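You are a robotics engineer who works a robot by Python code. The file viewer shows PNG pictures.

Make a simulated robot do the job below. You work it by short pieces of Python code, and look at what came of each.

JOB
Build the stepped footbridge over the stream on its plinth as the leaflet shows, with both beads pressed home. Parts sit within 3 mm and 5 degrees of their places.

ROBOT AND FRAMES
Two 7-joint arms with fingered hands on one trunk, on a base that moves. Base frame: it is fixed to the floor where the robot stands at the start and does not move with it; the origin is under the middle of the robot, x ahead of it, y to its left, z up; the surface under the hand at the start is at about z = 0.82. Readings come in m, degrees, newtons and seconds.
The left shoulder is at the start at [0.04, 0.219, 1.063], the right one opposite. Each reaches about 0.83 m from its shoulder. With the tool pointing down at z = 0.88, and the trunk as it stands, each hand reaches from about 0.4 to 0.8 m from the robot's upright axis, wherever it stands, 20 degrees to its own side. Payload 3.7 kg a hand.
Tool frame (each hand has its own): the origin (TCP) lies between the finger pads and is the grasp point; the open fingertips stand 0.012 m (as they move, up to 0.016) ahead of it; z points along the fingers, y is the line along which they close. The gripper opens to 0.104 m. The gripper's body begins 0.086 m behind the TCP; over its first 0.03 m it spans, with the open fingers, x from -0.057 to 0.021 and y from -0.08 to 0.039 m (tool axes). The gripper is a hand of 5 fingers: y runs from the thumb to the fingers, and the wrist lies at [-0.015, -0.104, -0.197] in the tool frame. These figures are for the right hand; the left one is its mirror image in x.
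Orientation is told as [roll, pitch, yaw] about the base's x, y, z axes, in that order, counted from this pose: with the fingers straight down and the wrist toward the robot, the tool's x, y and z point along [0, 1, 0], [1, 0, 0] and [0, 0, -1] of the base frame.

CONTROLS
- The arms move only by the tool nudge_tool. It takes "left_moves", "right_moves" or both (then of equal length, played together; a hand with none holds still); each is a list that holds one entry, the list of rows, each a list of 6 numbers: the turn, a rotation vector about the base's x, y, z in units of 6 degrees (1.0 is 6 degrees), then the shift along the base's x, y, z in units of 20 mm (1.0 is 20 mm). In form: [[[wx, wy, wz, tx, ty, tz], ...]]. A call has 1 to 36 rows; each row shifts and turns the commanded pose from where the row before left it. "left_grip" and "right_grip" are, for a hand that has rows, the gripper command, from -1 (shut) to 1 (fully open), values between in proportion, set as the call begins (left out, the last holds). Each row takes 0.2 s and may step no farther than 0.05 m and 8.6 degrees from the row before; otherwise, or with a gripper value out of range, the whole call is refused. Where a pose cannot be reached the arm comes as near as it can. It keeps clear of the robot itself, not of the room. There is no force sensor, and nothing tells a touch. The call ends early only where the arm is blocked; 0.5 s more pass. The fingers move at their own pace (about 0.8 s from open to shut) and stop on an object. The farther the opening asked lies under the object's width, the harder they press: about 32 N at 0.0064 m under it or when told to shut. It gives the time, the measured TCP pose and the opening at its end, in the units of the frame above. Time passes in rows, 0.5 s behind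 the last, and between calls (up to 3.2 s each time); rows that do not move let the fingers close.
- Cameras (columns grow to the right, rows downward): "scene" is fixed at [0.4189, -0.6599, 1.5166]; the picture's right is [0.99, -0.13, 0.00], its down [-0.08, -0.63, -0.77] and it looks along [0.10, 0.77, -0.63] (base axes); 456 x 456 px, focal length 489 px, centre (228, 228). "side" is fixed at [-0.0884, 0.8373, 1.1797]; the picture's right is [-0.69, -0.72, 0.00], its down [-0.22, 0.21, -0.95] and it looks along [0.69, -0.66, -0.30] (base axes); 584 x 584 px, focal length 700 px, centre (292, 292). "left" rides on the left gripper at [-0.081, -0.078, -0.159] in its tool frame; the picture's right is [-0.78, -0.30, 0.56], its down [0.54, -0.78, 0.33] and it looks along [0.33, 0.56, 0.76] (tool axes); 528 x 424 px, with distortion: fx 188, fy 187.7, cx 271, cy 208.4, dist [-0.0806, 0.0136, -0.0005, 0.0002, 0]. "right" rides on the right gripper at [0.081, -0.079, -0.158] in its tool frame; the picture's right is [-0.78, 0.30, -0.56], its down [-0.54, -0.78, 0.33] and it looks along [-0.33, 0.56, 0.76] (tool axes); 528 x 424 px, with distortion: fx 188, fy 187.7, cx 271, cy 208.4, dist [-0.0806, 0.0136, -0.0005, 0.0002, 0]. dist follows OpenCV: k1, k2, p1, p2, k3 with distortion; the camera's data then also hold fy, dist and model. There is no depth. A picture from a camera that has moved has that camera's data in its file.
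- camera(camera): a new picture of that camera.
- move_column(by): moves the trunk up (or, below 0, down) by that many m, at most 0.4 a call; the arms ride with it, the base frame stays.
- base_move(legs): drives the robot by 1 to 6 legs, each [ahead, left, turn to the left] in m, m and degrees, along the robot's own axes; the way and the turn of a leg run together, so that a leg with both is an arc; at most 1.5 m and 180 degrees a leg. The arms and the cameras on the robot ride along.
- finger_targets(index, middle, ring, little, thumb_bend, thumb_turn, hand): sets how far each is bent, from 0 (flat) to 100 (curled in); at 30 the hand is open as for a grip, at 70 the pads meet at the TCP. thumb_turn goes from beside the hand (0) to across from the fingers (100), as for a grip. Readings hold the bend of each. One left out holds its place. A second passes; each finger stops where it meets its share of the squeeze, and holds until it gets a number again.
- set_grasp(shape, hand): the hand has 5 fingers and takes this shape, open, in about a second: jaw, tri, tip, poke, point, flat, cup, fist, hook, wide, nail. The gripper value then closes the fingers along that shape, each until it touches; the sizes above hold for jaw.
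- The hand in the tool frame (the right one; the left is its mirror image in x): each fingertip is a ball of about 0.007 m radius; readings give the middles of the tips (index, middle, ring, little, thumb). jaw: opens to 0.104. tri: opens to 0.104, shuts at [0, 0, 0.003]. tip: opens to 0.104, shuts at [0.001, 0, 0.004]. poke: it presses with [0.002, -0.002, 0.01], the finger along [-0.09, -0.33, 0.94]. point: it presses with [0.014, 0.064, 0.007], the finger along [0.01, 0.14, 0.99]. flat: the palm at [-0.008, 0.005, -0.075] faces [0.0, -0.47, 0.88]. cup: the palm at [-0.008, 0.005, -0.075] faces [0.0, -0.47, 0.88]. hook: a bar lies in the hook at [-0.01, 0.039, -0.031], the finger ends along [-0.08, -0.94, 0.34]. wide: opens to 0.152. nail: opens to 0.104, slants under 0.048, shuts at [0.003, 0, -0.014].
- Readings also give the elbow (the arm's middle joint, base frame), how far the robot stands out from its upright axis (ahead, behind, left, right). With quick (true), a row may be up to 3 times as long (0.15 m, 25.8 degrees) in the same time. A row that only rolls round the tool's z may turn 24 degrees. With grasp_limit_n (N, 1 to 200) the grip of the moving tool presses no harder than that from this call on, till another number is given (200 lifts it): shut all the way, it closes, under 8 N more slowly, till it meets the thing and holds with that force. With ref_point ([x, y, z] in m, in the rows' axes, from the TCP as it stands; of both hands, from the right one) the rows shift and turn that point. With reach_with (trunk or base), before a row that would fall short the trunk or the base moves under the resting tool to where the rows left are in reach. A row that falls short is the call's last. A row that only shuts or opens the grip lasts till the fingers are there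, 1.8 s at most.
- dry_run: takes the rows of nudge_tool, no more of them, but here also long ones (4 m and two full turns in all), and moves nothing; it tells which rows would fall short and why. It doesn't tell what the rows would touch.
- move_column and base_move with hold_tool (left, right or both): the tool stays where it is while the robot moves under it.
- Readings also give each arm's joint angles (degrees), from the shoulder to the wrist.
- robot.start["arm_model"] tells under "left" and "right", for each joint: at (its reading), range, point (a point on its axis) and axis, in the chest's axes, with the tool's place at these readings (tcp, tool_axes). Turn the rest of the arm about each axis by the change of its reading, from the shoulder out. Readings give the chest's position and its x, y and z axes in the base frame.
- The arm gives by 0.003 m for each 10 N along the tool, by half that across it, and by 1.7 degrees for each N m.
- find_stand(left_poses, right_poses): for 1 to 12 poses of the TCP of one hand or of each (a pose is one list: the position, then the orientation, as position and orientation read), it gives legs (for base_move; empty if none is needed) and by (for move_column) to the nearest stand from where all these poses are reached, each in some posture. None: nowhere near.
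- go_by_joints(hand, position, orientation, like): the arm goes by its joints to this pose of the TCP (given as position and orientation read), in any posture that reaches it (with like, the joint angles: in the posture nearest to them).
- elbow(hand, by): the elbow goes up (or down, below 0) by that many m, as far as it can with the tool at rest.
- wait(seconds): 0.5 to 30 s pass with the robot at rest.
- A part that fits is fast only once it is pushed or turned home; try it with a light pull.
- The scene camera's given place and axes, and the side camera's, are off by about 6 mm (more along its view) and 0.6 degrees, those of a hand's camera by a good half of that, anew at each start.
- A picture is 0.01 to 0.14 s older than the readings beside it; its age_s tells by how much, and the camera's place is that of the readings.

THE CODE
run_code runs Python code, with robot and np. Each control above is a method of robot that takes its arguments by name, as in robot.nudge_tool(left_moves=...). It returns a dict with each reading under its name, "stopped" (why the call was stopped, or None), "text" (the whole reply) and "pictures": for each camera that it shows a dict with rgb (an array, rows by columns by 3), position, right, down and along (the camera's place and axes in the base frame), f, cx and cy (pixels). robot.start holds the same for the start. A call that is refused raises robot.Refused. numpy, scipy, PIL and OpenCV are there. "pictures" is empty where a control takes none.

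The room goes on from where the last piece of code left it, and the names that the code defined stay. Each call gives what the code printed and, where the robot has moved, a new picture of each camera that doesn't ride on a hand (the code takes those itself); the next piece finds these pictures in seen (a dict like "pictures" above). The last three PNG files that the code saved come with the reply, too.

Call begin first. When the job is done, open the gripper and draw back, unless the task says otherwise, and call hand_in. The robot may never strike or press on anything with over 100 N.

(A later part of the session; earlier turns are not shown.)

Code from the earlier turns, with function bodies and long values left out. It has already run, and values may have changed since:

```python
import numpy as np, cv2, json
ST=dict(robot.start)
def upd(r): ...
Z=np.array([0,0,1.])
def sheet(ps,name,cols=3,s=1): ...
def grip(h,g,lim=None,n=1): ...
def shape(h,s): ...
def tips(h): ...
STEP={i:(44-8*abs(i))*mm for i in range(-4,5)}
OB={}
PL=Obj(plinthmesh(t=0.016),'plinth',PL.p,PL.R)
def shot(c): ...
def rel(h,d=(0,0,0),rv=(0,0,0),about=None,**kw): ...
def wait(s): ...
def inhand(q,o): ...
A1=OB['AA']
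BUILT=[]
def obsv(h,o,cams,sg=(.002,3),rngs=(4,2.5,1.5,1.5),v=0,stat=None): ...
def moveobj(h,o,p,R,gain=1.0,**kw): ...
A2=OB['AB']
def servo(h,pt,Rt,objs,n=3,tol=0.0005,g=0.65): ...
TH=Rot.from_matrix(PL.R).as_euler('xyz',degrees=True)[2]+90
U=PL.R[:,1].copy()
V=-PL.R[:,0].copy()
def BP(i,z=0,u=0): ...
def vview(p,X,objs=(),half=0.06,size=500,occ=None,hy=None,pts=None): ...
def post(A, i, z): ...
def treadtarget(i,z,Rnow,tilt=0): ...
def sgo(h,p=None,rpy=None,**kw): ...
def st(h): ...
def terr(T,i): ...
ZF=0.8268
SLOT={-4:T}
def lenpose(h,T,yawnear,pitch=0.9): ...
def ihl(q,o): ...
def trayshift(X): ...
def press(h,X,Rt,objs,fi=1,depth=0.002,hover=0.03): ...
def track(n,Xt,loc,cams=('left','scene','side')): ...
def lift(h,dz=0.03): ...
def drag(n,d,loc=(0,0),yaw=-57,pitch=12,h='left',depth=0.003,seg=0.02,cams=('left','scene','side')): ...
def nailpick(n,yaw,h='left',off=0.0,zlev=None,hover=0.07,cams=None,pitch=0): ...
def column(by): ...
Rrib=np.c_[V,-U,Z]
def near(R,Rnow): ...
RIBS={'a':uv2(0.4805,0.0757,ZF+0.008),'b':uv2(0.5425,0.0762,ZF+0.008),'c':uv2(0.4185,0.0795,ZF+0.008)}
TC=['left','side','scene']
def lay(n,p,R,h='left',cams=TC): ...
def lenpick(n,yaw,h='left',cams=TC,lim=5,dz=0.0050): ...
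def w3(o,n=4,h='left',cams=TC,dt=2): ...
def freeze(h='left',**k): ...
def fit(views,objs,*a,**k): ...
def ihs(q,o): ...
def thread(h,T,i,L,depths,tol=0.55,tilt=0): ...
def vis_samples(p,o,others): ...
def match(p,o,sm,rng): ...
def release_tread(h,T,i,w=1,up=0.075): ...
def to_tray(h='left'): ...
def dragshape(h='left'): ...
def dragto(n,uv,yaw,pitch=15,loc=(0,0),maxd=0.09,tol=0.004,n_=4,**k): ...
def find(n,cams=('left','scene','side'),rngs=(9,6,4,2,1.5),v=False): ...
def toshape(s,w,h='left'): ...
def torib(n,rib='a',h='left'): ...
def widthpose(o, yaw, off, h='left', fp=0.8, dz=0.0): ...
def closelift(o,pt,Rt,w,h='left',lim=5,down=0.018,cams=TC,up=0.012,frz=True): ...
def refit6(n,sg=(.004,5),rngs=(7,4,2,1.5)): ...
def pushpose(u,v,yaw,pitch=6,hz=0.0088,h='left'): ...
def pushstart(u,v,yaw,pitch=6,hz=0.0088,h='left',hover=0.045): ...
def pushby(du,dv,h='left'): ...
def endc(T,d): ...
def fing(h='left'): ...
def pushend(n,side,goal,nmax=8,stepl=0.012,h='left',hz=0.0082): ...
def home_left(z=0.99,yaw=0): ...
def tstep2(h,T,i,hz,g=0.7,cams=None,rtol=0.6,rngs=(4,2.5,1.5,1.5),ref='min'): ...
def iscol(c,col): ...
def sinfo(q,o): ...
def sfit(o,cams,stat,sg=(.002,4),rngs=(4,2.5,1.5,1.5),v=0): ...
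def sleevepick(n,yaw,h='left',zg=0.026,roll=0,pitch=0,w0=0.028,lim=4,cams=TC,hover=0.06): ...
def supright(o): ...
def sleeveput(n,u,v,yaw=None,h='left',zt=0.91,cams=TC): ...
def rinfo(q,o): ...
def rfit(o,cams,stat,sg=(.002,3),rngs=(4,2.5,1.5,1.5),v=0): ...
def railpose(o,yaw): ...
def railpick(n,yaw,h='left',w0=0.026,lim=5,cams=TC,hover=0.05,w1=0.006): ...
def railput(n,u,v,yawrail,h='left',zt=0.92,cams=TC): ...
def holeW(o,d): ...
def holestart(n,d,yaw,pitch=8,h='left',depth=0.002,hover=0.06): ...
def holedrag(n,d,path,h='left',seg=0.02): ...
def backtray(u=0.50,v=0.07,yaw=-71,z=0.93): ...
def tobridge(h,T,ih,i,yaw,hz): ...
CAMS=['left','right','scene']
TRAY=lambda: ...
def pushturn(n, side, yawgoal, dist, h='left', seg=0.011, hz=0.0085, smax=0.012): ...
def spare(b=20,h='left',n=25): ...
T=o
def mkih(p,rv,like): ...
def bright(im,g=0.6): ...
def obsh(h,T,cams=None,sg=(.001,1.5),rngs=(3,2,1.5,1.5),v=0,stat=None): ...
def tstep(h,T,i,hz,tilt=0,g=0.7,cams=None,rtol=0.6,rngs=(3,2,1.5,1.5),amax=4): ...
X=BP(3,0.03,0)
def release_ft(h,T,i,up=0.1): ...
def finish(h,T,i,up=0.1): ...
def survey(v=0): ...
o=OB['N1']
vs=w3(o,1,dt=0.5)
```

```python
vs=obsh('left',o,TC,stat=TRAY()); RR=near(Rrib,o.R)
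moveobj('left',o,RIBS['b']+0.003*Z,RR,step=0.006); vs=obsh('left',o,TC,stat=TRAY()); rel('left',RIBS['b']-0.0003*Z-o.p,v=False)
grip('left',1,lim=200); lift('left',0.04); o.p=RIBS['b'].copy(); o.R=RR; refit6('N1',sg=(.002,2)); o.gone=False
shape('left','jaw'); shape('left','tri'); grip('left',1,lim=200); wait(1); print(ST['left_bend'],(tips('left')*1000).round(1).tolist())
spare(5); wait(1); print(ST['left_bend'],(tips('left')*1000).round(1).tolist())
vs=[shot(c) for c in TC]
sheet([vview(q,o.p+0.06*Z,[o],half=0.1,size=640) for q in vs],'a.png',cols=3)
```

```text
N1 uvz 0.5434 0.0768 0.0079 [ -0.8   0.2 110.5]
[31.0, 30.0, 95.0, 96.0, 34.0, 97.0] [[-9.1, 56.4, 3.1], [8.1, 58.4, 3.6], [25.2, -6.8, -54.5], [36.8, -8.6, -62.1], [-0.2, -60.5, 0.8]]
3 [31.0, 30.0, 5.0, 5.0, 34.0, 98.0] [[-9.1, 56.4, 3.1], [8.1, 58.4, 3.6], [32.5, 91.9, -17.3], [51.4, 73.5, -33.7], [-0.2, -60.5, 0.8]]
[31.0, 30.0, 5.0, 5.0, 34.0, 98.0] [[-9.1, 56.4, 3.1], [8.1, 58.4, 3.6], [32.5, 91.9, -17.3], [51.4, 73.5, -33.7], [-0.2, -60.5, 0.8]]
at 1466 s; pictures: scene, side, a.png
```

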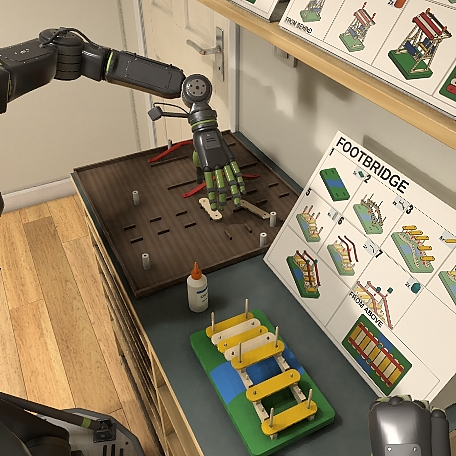

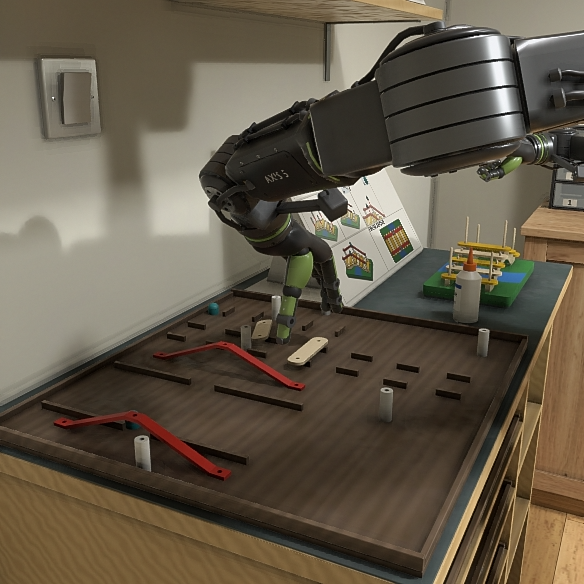

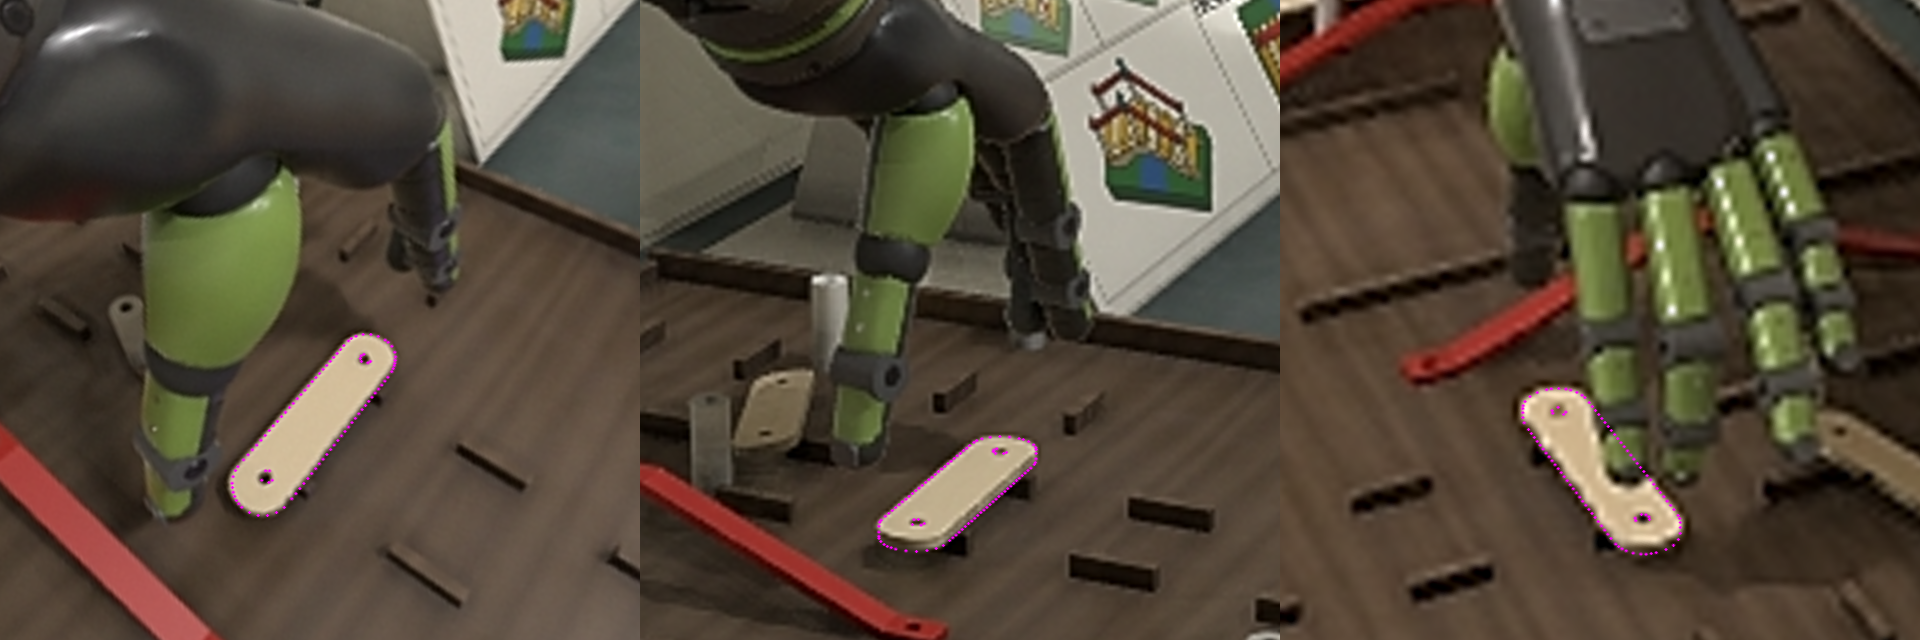

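```python
def setlim(lim,h='left'): upd(robot.nudge_tool(**{h+'_moves':[[[0.]*6]],'grasp_limit_n':lim}))
def ft(h='left',**k):
    upd(robot.finger_targets(hand=h,**k)); print(ST[h+'_bend'],(tips(h)[[0,1,4]]*1000).round(1).tolist())
h='left'; pt,Rt=lenpose(h,o,-71,pitch=1.0); pt=pt+(0.005-0.010)*Z
sgo(h,pt+0.016*Z,Rt,step=0.012); servo(h,pt+0.016*Z,Rt,TRAY(),1,0.001); rel(h,(0,0,-0.016),step=0.008,v=False); servo(h,pt,Rt,TRAY(),2)
setlim(5)
for k in range(2): ft(index=35,middle=34,thumb_bend=37)
for k in range(2): ft(index=43,middle=43,thumb_bend=45)
o.gone=True; vs=obsv(h,o,TC,stat=TRAY(),sg=(.003,5)); print(ihl(vs[0],o)); o.ih=inhand(vs[0],o)
rel(h,(0,0,0.006),step=0.003,v=False); vs=obsh(h,o,TC,sg=(.003,5),stat=TRAY(),rngs=(6,4,2,1.5)); print(ihl(vs[0],o),(o.p[2]-ZF)*1000)
sheet([vview(q,o.p,[o],half=0.08,size=640) for q in vs],'a.png',cols=3)
```

```text
servo 1 err mm [ 0.08  1.19 -0.34] deg [-0.13 -0.44  0.34] sd [0.06 0.04 0.1 ]
  servo 2 err mm [0.2  0.21 0.33] deg [-0.11 -0.33  0.32] sd [0.07 0.05 0.09]
[32.0, 34.0, 5.0, 8.0, 19.0, 97.0] [[-6.1, 56.2, 2.8], [11.2, 53.9, 4.7], [-0.3, -62.6, 0.2]]
[31.0, 34.0, 5.0, 8.0, 31.0, 97.0] [[-5.3, 57.3, 3.1], [11.2, 53.9, 4.7], [-0.3, -58.7, 2.3]]
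[33.0, 43.0, 5.0, 8.0, 11.0, 97.0] [[-5.5, 53.4, 4.7], [11.1, 41.4, 3.9], [-1.2, -62.0, 0.0]]
[33.0, 43.0, 5.0, 8.0, 18.0, 97.0] [[-5.7, 56.0, 4.4], [11.1, 41.4, 3.9], [0.2, -60.4, 1.0]]
(array([-1.5, -3.2,  4.6]), array([ 0.8, -0.1,  3.3]))
(array([-1.2, -3.1, 10.8]), array([ 0.8, -0.2,  3.4])) 7.802930125489049
at 1476 s; pictures: scene, side, a.png
```

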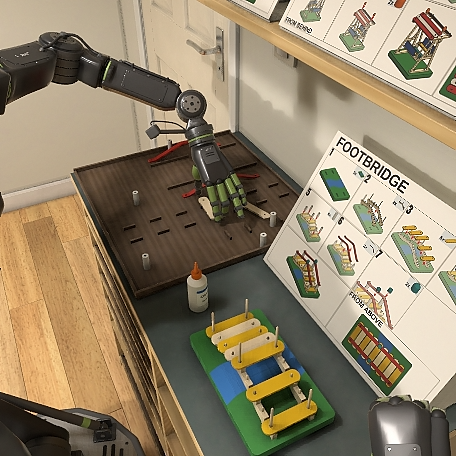

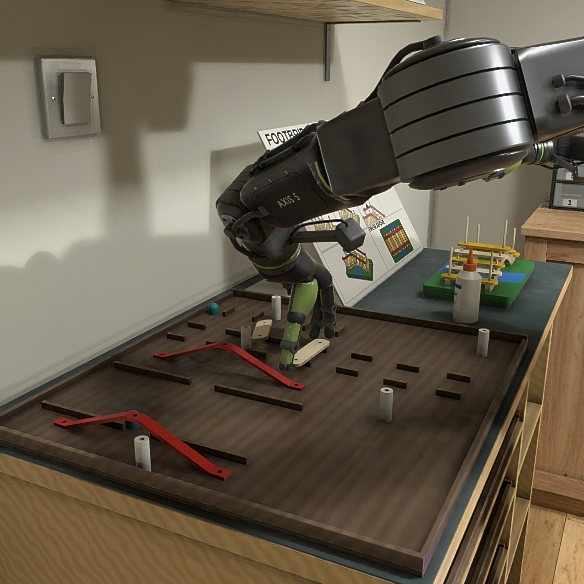

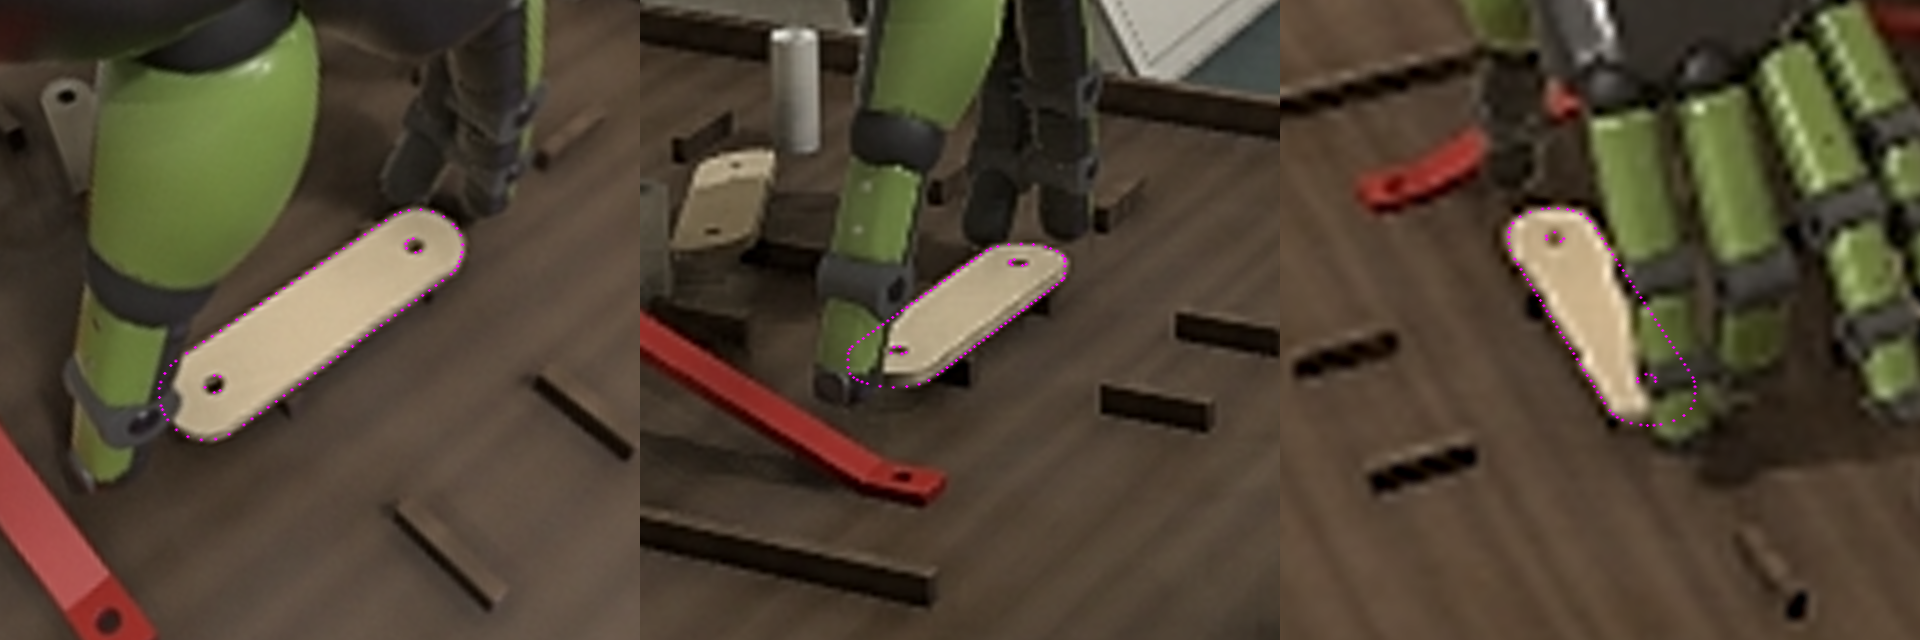

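```python
lift('left',0.035); o.gone=False; grip('left',1,lim=200); shape('left','jaw'); refit6('N1',sg=(.002,2))
vs=lenpick('N1',-71,dz=0.005); freeze(); vs=w3(o,1,dt=0.5); o.ih=inhand(vs[0],o)
sheet([vview(q,o.p,[o],half=0.08,size=640) for q in vs],'a.png',cols=3)
```

```text
N1 uvz 0.5414 0.0814 0.0078 [ -0.7   0.1 106.5]
  servo 1 err mm [-0.86  0.88 -1.31] deg [-0.02 -0.31  0.3 ] sd [0.06 0.04 0.1 ]
  servo 1 err mm [-0.38  0.29 -0.37] deg [-0.06 -0.28  0.28] sd [0.07 0.05 0.1 ]
  w 0.0856 [[-8.5, 49.4, 4.2], [8.7, 50.1, 4.5], [-0.2, -49.3, 2.6]]
   (array([0.1, 0.9, 5.3]), array([ 0.5, -0.3, -1.4]))
  lifted 0.0856 (array([-0. ,  0.8,  5.3]), array([ 0.4, -1.5, -1.4])) z 14.7
(array([-0.1,  0.6,  4.7]), array([ 0.7, -1.5, -1.3])) 0.0839 [[-8.5, 49.4, 4.2], [9.3, 49.3, 4.2], [-0.2, -49.3, 2.6]]
at 1489 s; pictures: scene, side, a.png
```

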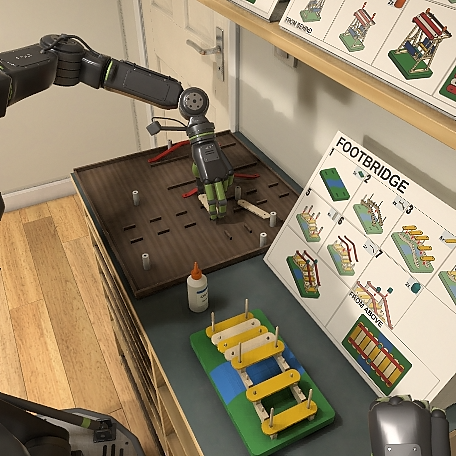

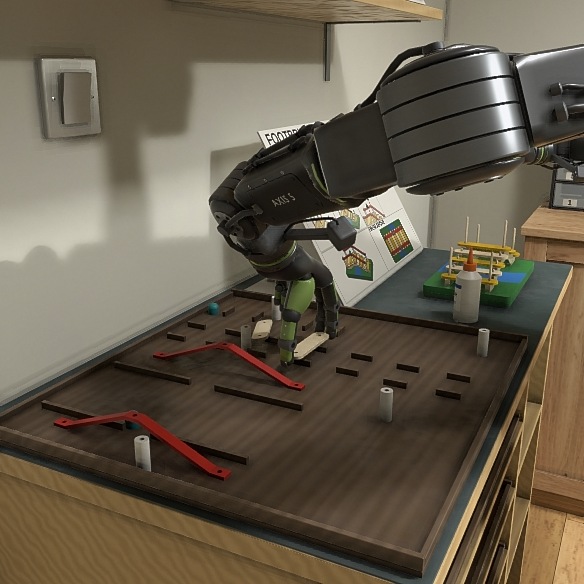

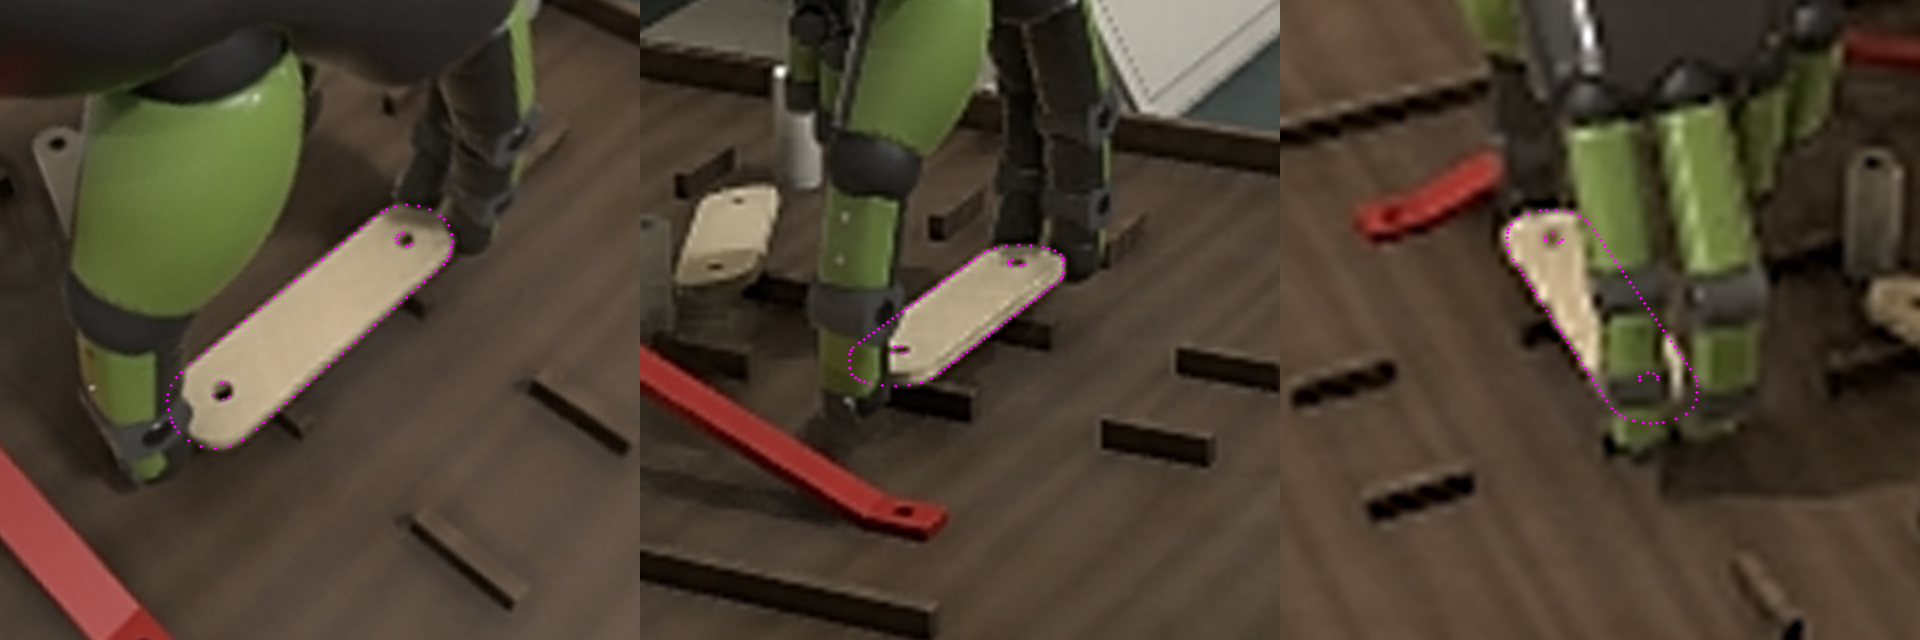

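```python
rel('left',(0,0,0.006),v=False); setlim(8); ft(ring=5,little=5)
vs=obsh('left',o,TC,stat=TRAY()); print(ihl(vs[0],o))
spare(5,n=8)
vs=obsh('left',o,TC,stat=TRAY()); print(ihl(vs[0],o))
sheet([vview(q,o.p,[o],half=0.08,size=640) for q in vs],'a.png',cols=3)
```

```text
[37.0, 38.0, 93.0, 95.0, 39.0, 98.0] [[-8.5, 49.4, 4.2], [9.3, 49.3, 4.2], [-0.2, -49.3, 2.6]]
(array([0. , 0.7, 4.9]), array([ 0.8, -1.2, -1.3]))
7 [37.0, 37.0, 20.0, 31.0, 41.0, 98.0] [[-8.5, 49.4, 4.2], [9.3, 49.3, 4.2], [30.3, 73.7, -10.1], [47.0, 57.5, -24.0], [-0.7, -48.9, 2.7]]
(array([0.2, 0.7, 5.2]), array([ 0.4, -1.2, -1.2]))
at 1501 s; pictures: scene, side, a.png
```

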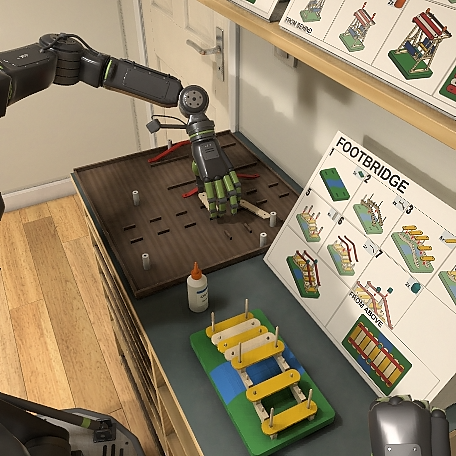

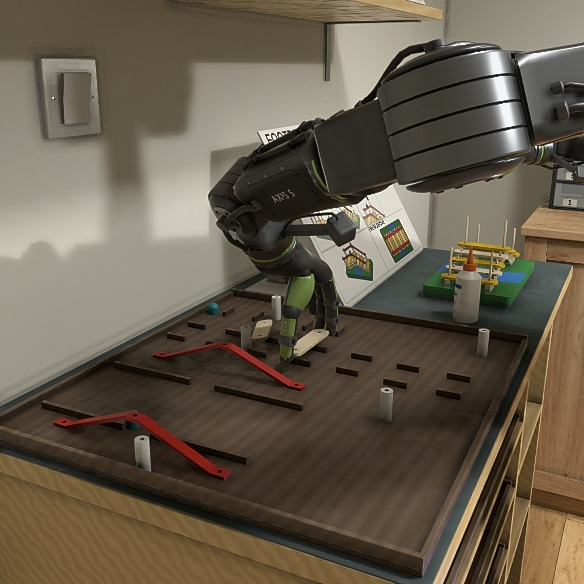

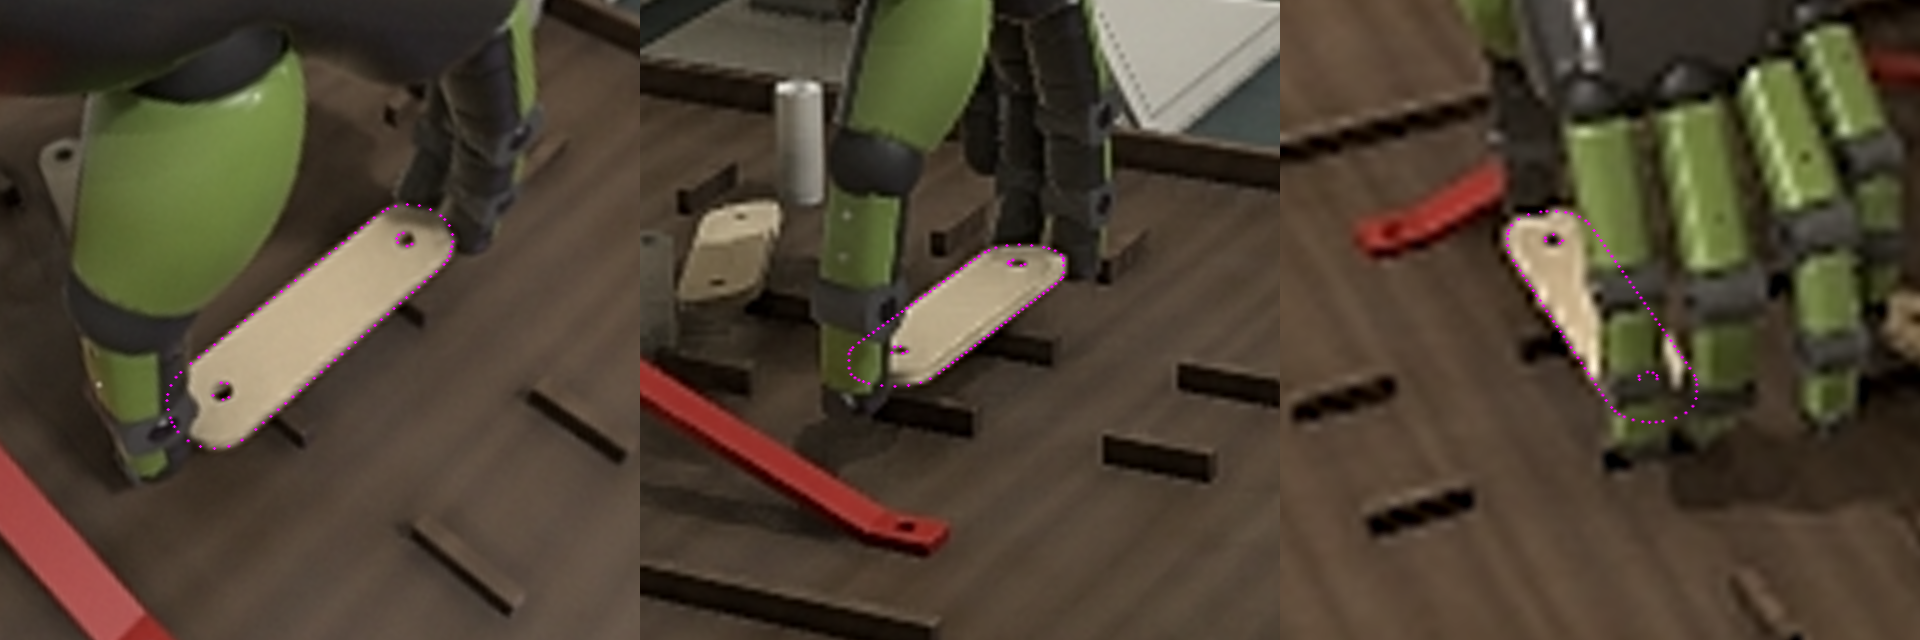

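```python
spare(4,n=6); wait(1)
vs=obsh('left',o,TC,stat=TRAY()); vs=obsh('left',o,TC,stat=TRAY()); print(ihl(vs[0],o))
T=o
vs=tobridge('left',T,T.ih,-1,TH,0.03)
vs,e=tstep('left',T,-1,0.025)
X=BP(-1,0.085,0)
vs.append(shot('side'))
sheet([bright(vview(q,X,[T],half=0.08,size=700,pts=[post(A1,0,0.0946),post(A1,0,0.0946+0.022)]),0.75) for q in vs],'a.png',cols=2)
```

```text
5 [37.0, 38.0, 11.0, 4.0, 35.0, 98.0] [[-8.5, 49.4, 4.2], [9.3, 49.3, 4.2], [31.2, 84.5, -14.1], [52.4, 72.7, -33.1], [0.6, -48.8, 2.8]]
(array([0.1, 0.6, 5. ]), array([ 0.8, -1.1, -1.2]))
(np.float64(0.004661450636974249), 'shelf')
left [ 0.527 -0.23   0.996] elbow [0.384, 0.0434, 1.1917] q [89.4, -10.3, -89.5, 76.7, 52.3, -100.0, 101.2] clear (np.float64(0.119), 'shelf')
left [ 0.524 -0.224  0.928] elbow [0.3801, 0.0475, 1.1594] q [83.9, -9.7, -95.9, 76.8, 49.2, -94.8, 105.0] clear (np.float64(0.087), 'table')
 fit 0w:34/56(0.13) 0p:195/278(0.16) 0w:86/159(0.15) 0w:108/132(0.14) 0y:76/78(0.12) 0y:20/46(0.08) 0y:15/52(0.19) 0y:88/88(0.18) 0w:14/41(0.12) 0w:19/45(0.11) 1w:46/79(0.17) 1p:136/206(0.13) 1w:96/180(0.20) 1w:113/177(0.16) 1y:86/86(0.13) 1y:6/7(0.13) 1y:4/5(0.64) 1y:77/81(0.16) 1y:74/83(0.10) 1w:9/9(0.17) 2w:29/52(0.11) 2p:182/271(0.08) 2w:87/170(0.17) 2w:118/152(0.12) 2y:81/84(0.18) 2y:17/45(0.11) 2y:24/53(0.05) 2y:88/89(0.08) 2w:21/38(0.28) 2w:18/44(0.12)
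[[-0.3, 2.1, 44.1], [-0.2, 1.4, 43.8]] (array([0.1, 0.6, 5. ]), array([ 0.8, -1.1, -1.2])) [0.14 0.15 0.15 0.57 0.27 0.27]
h25.0 [[-0.03, 0.61, 25.52], [0.13, 0.36, 25.25]] tiltU 0.1 free fit [ 0.2 -0.1  0. ]
at 1519 s; pictures: scene, side, a.png
```

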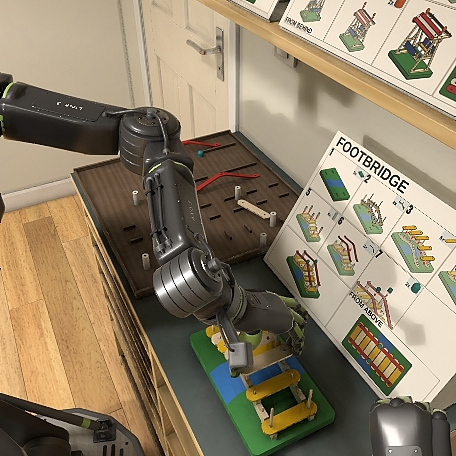

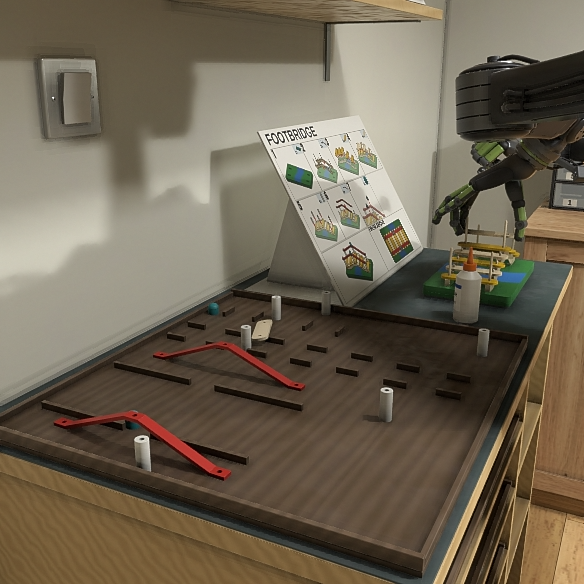

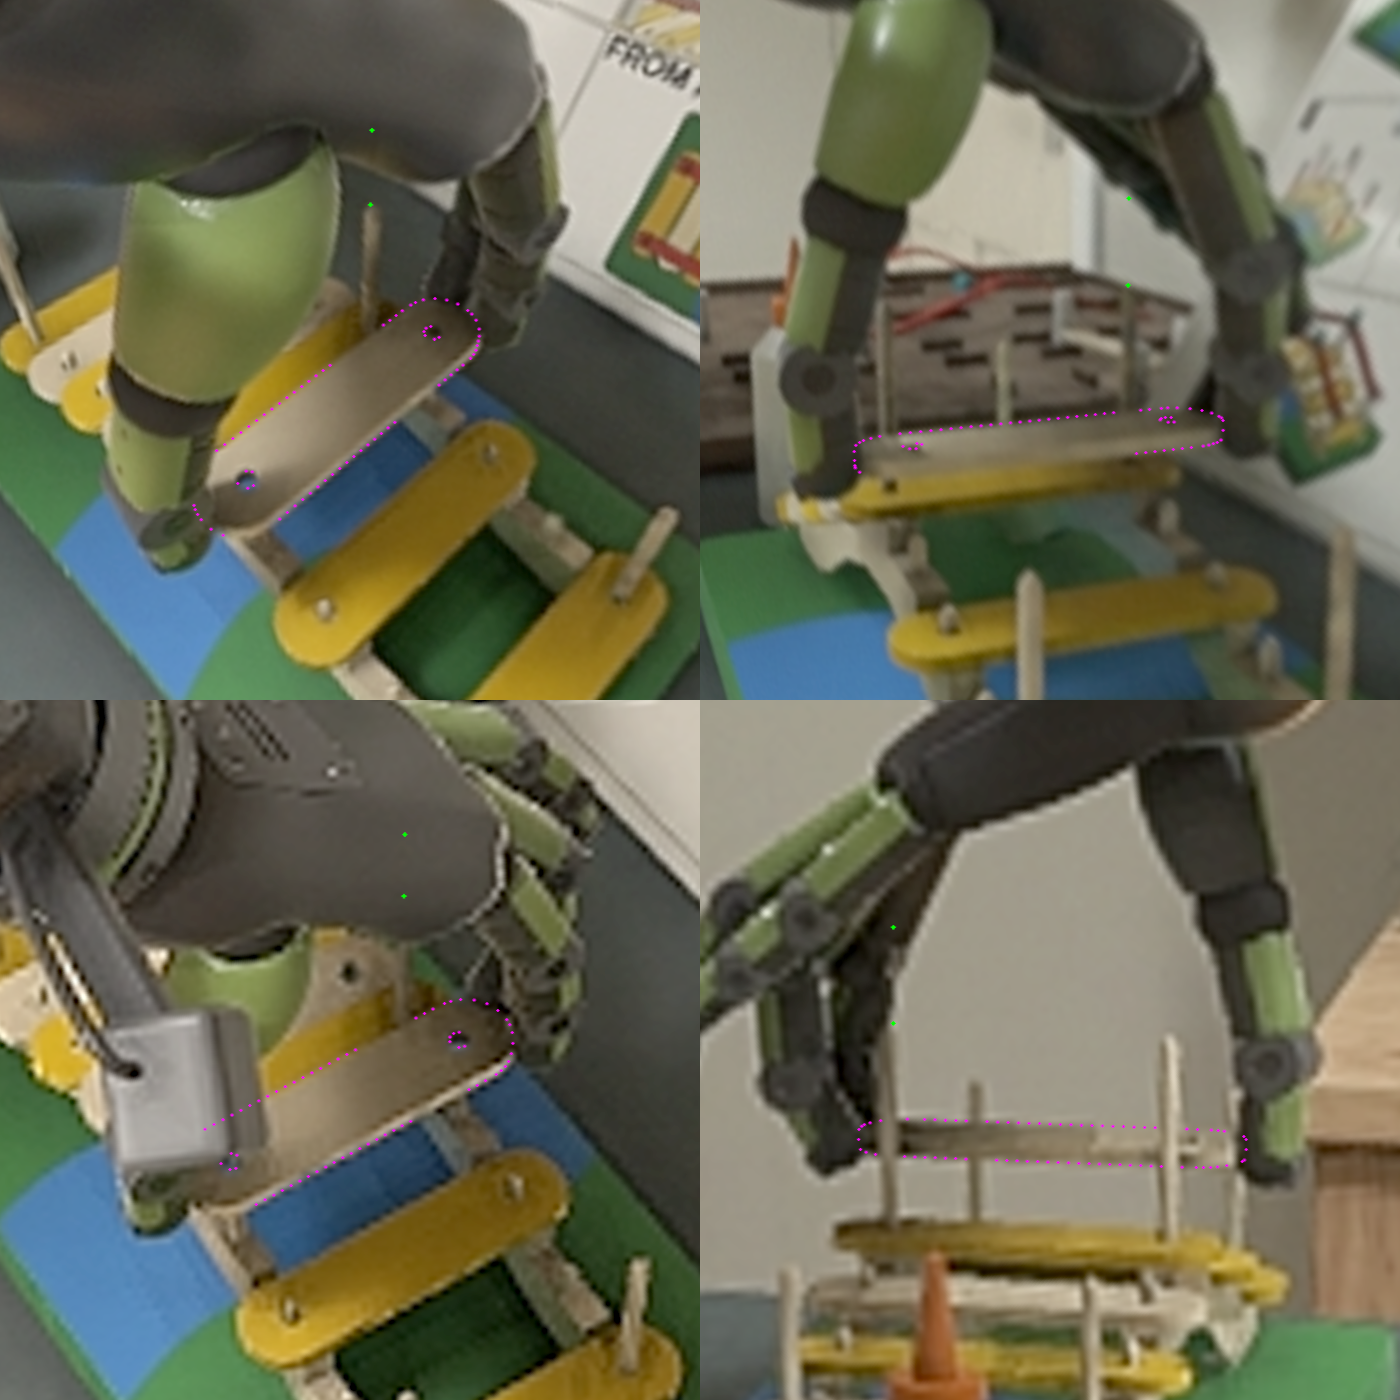

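```python
vs,e=thread('left',T,-1,0.009,(0.001,0.004,0.0065),tol=0.6)
vs.append(shot('side')); X=BP(-1,0.06,0)
sheet([bright(vview(q,X,[T],half=0.07,size=700),0.75) for q in vs],'a.png',cols=2)
```

```text
h15.0 [[0.4, 0.13, 14.29], [0.55, -0.09, 14.06]] tiltU 0.1 free fit [ 0.  -0.4  0.6]
h11.0 [[0.11, -0.18, 11.09], [0.26, -0.43, 10.91]] tiltU 0.0 free fit [ 0.  -0.4  0.1]
h8.0 [[-0.04, -0.19, 8.24], [0.11, -0.43, 8.02]] tiltU 0.1 free fit [ 0.1 -0.2  0.2]
h5.0 [[-0.09, 0.62, 5.09], [0.06, 0.41, 4.85]] tiltU 0.0 free fit [ 0.1  0.  -0. ]
h2.5 [[-0.22, -0.32, 3.27], [-0.07, -0.55, 3.01]] tiltU 0.0 free fit [ 0.  -0.2  0.5]
at 1522 s; pictures: scene, side, a.png
```

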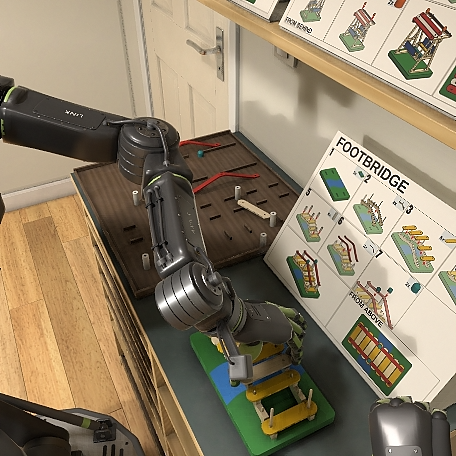

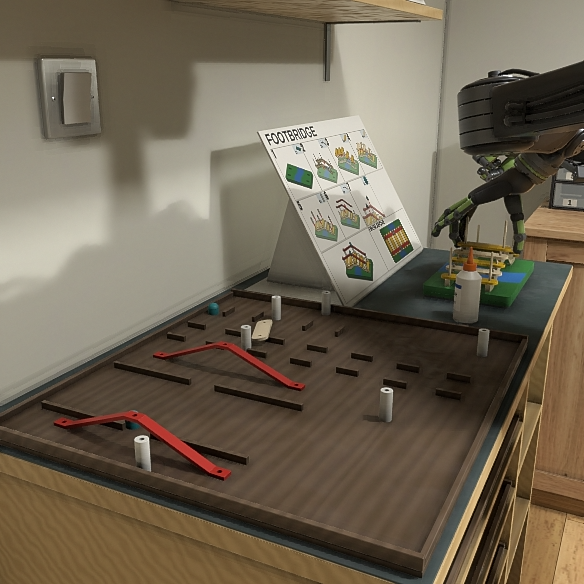

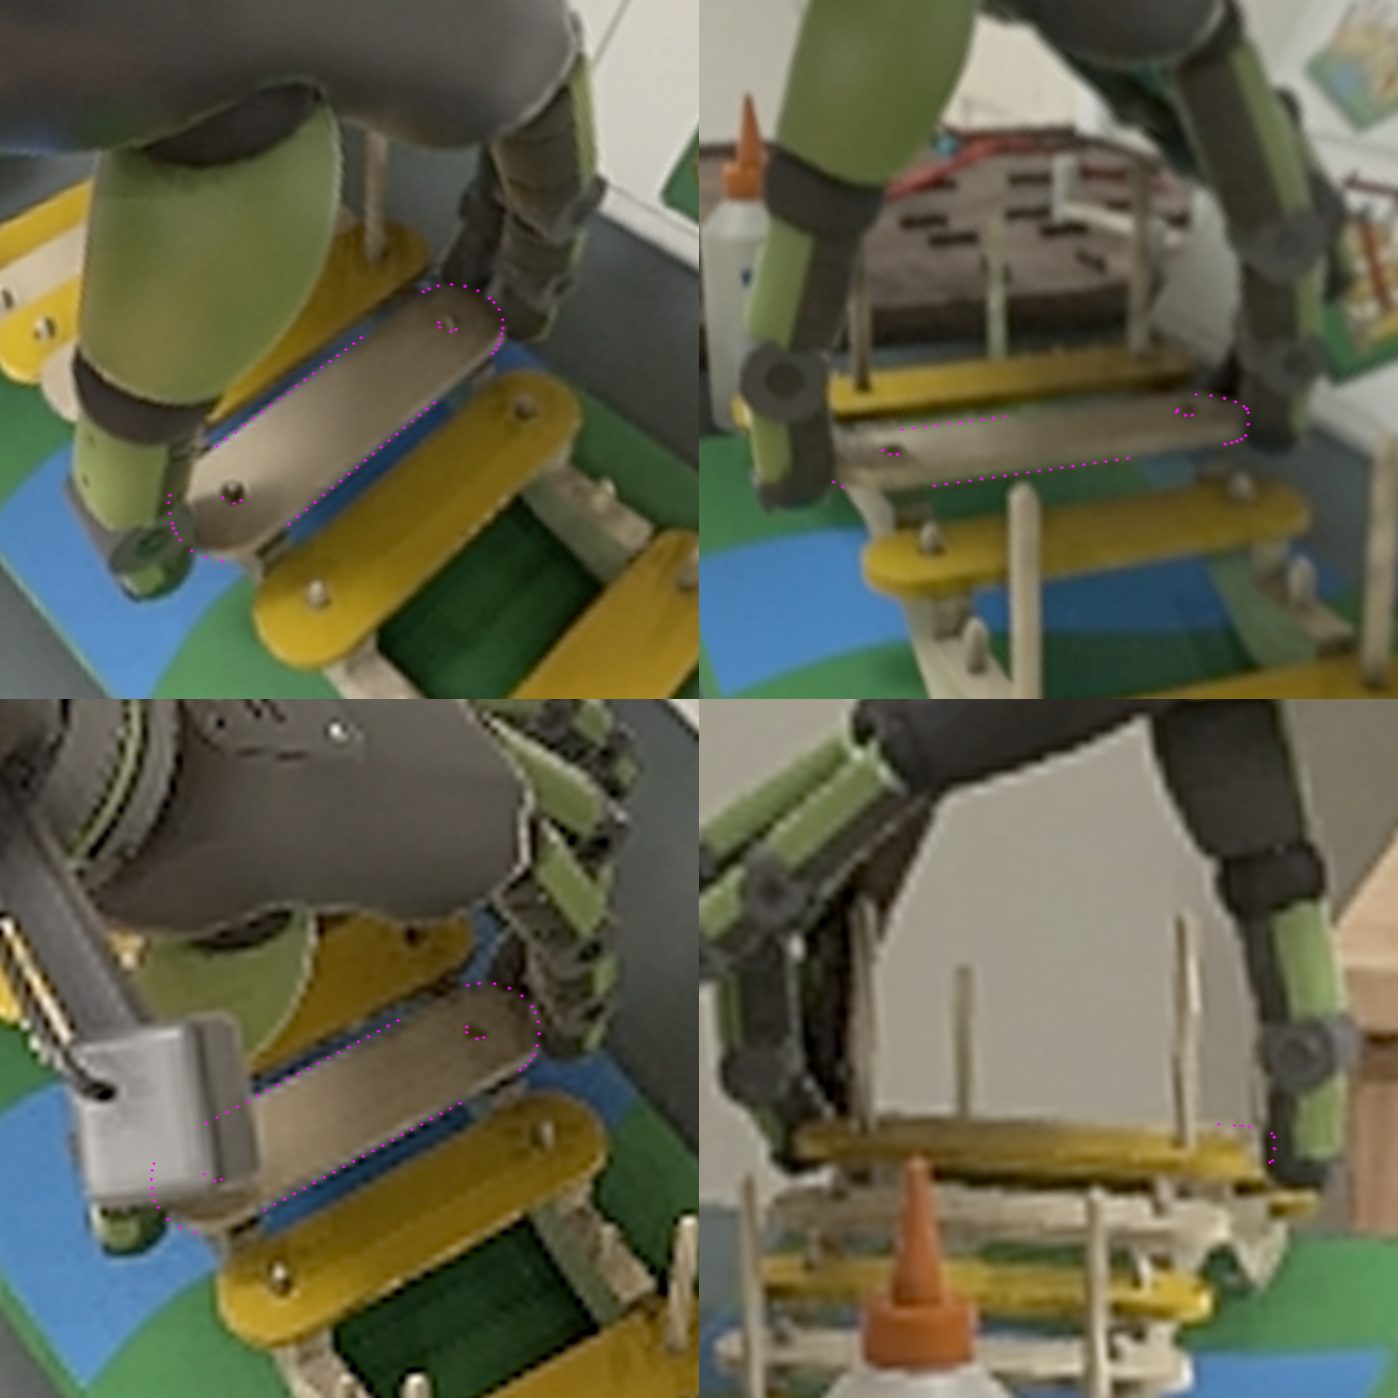

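```python
setlim(200)
for k in range(2): ft(index=25,middle=25,thumb_bend=25)
assert tips('left')[4,1]<-0.055 and tips('left')[0,1]>0.055 and tips('left')[1,1]>0.055
vs=finish('left',T,-1)
sheet([vview(q,BP(0,0.04),[],half=0.13,size=650) for q in vs[:3]],'a.png',cols=3)
```

```text
[26.0, 25.0, 5.0, 4.0, 25.0, 100.0] [[-7.5, 66.2, -1.3], [10.8, 67.4, 2.1], [2.4, -62.6, -0.2]]
[26.0, 25.0, 5.0, 4.0, 24.0, 99.0] [[-7.5, 66.2, -1.3], [10.8, 67.4, 2.1], [2.4, -62.6, -0.2]]
arch [[-32.0, 0.1], [-32.5, 0.1], [-32.7, -0.0]] z 0.02
arch [[31.9, 0.7], [31.2, 0.7], [31.1, 0.6]] z -0.09
-4 [[-0.1, 0.2, -0.2], [0.0, -0.6, 0.1]] | -2 [[-0.1, -0.5, -0.1], [0.1, -0.6, 0.1]] | -1 [[-0.3, 0.3, -0.3], [-0.1, 0.3, -0.1]] | 0 [[0.7, 0.1, -0.1], [0.9, -0.6, -0.1]] | 1 [[0.3, -0.6, -0.1], [0.5, -0.5, 0.2]] | 2 [[-0.1, 0.3, -0.2], [0.2, -0.8, -0.1]] | 3 [[-0.3, -0.1, 0.0], [-0.0, 0.0, -0.0]] | 4 [[0.4, 0.1, -0.1], [0.8, -0.2, -0.1]] |
at 1527 s; pictures: scene, side, a.png
```

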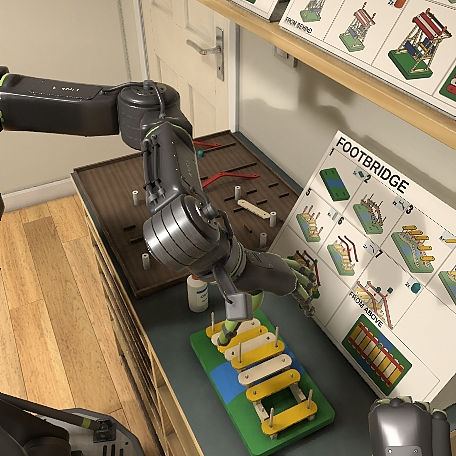

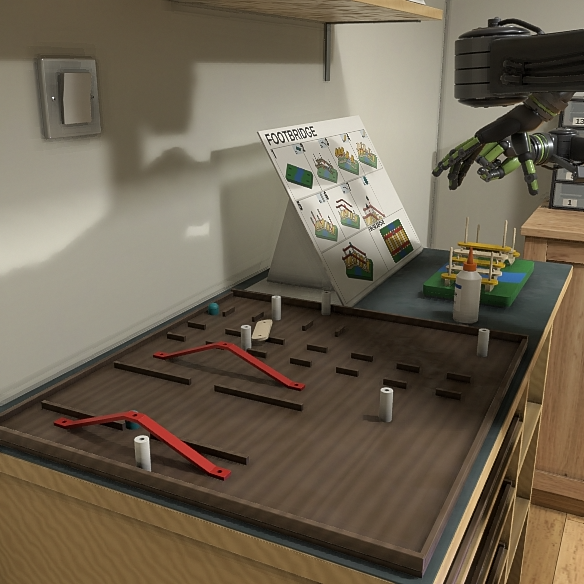

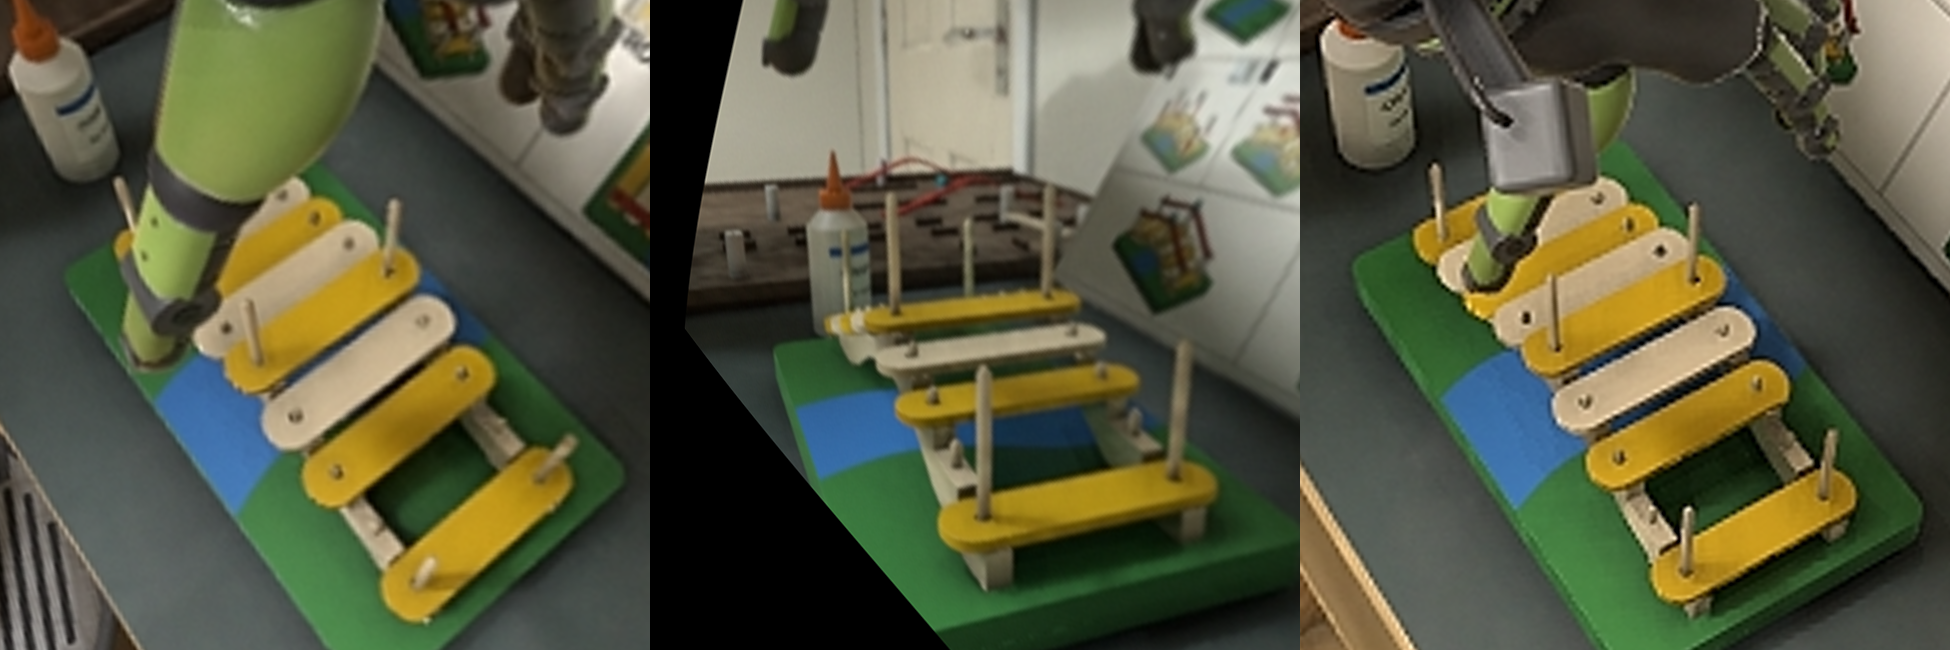

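```python
grip('left',1,lim=200); shape('left','tip')
backtray(0.58,0.03,yaw=0,z=0.93)
toshape('tip',0.104); o=OB['N2']; refit6('N2',sg=(.002,3))
holestart('N2',-V,0,depth=0.003)
vs=refit6('N2',sg=(.002,3))
sheet([vview(q,o.p,[o],half=0.08,size=640) for q in vs],'a.png',cols=3)
```

```text
left [0.536 0.216 0.935] elbow [0.2003, 0.4063, 1.1739] q [79.3, 69.4, -89.0, 111.0, 54.6, -57.0, 51.9] clear (np.float64(0.055), 'tray')
N2 uvz 0.6343 0.0338 0.0048 [ 10.2  -4.2 133.1]
(np.float64(0.029549538404923165), 'tray')
  servo 1 err mm [-0.24  0.87 -1.54] deg [ 0.18 -0.08  0.34] sd [0.12 0.07 0.13]
  servo 1 err mm [-0.4   0.44  0.17] deg [ 0.2  -0.18  0.35] sd [0.11 0.06 0.12]
left [0.553 0.218 0.854] elbow [0.2393, 0.3842, 1.1482] q [73.9, 61.0, -92.8, 96.0, 59.2, -51.8, 46.0] clear (np.float64(-0.026), 'tray')
  finger-hole [ 0.4 -0.8  4.3] [-0.1 57.4  2.2]
N2 uvz 0.6348 0.0338 0.0048 [  3.2  -6.3 133.1]
at 1543 s; pictures: scene, side, a.png
```

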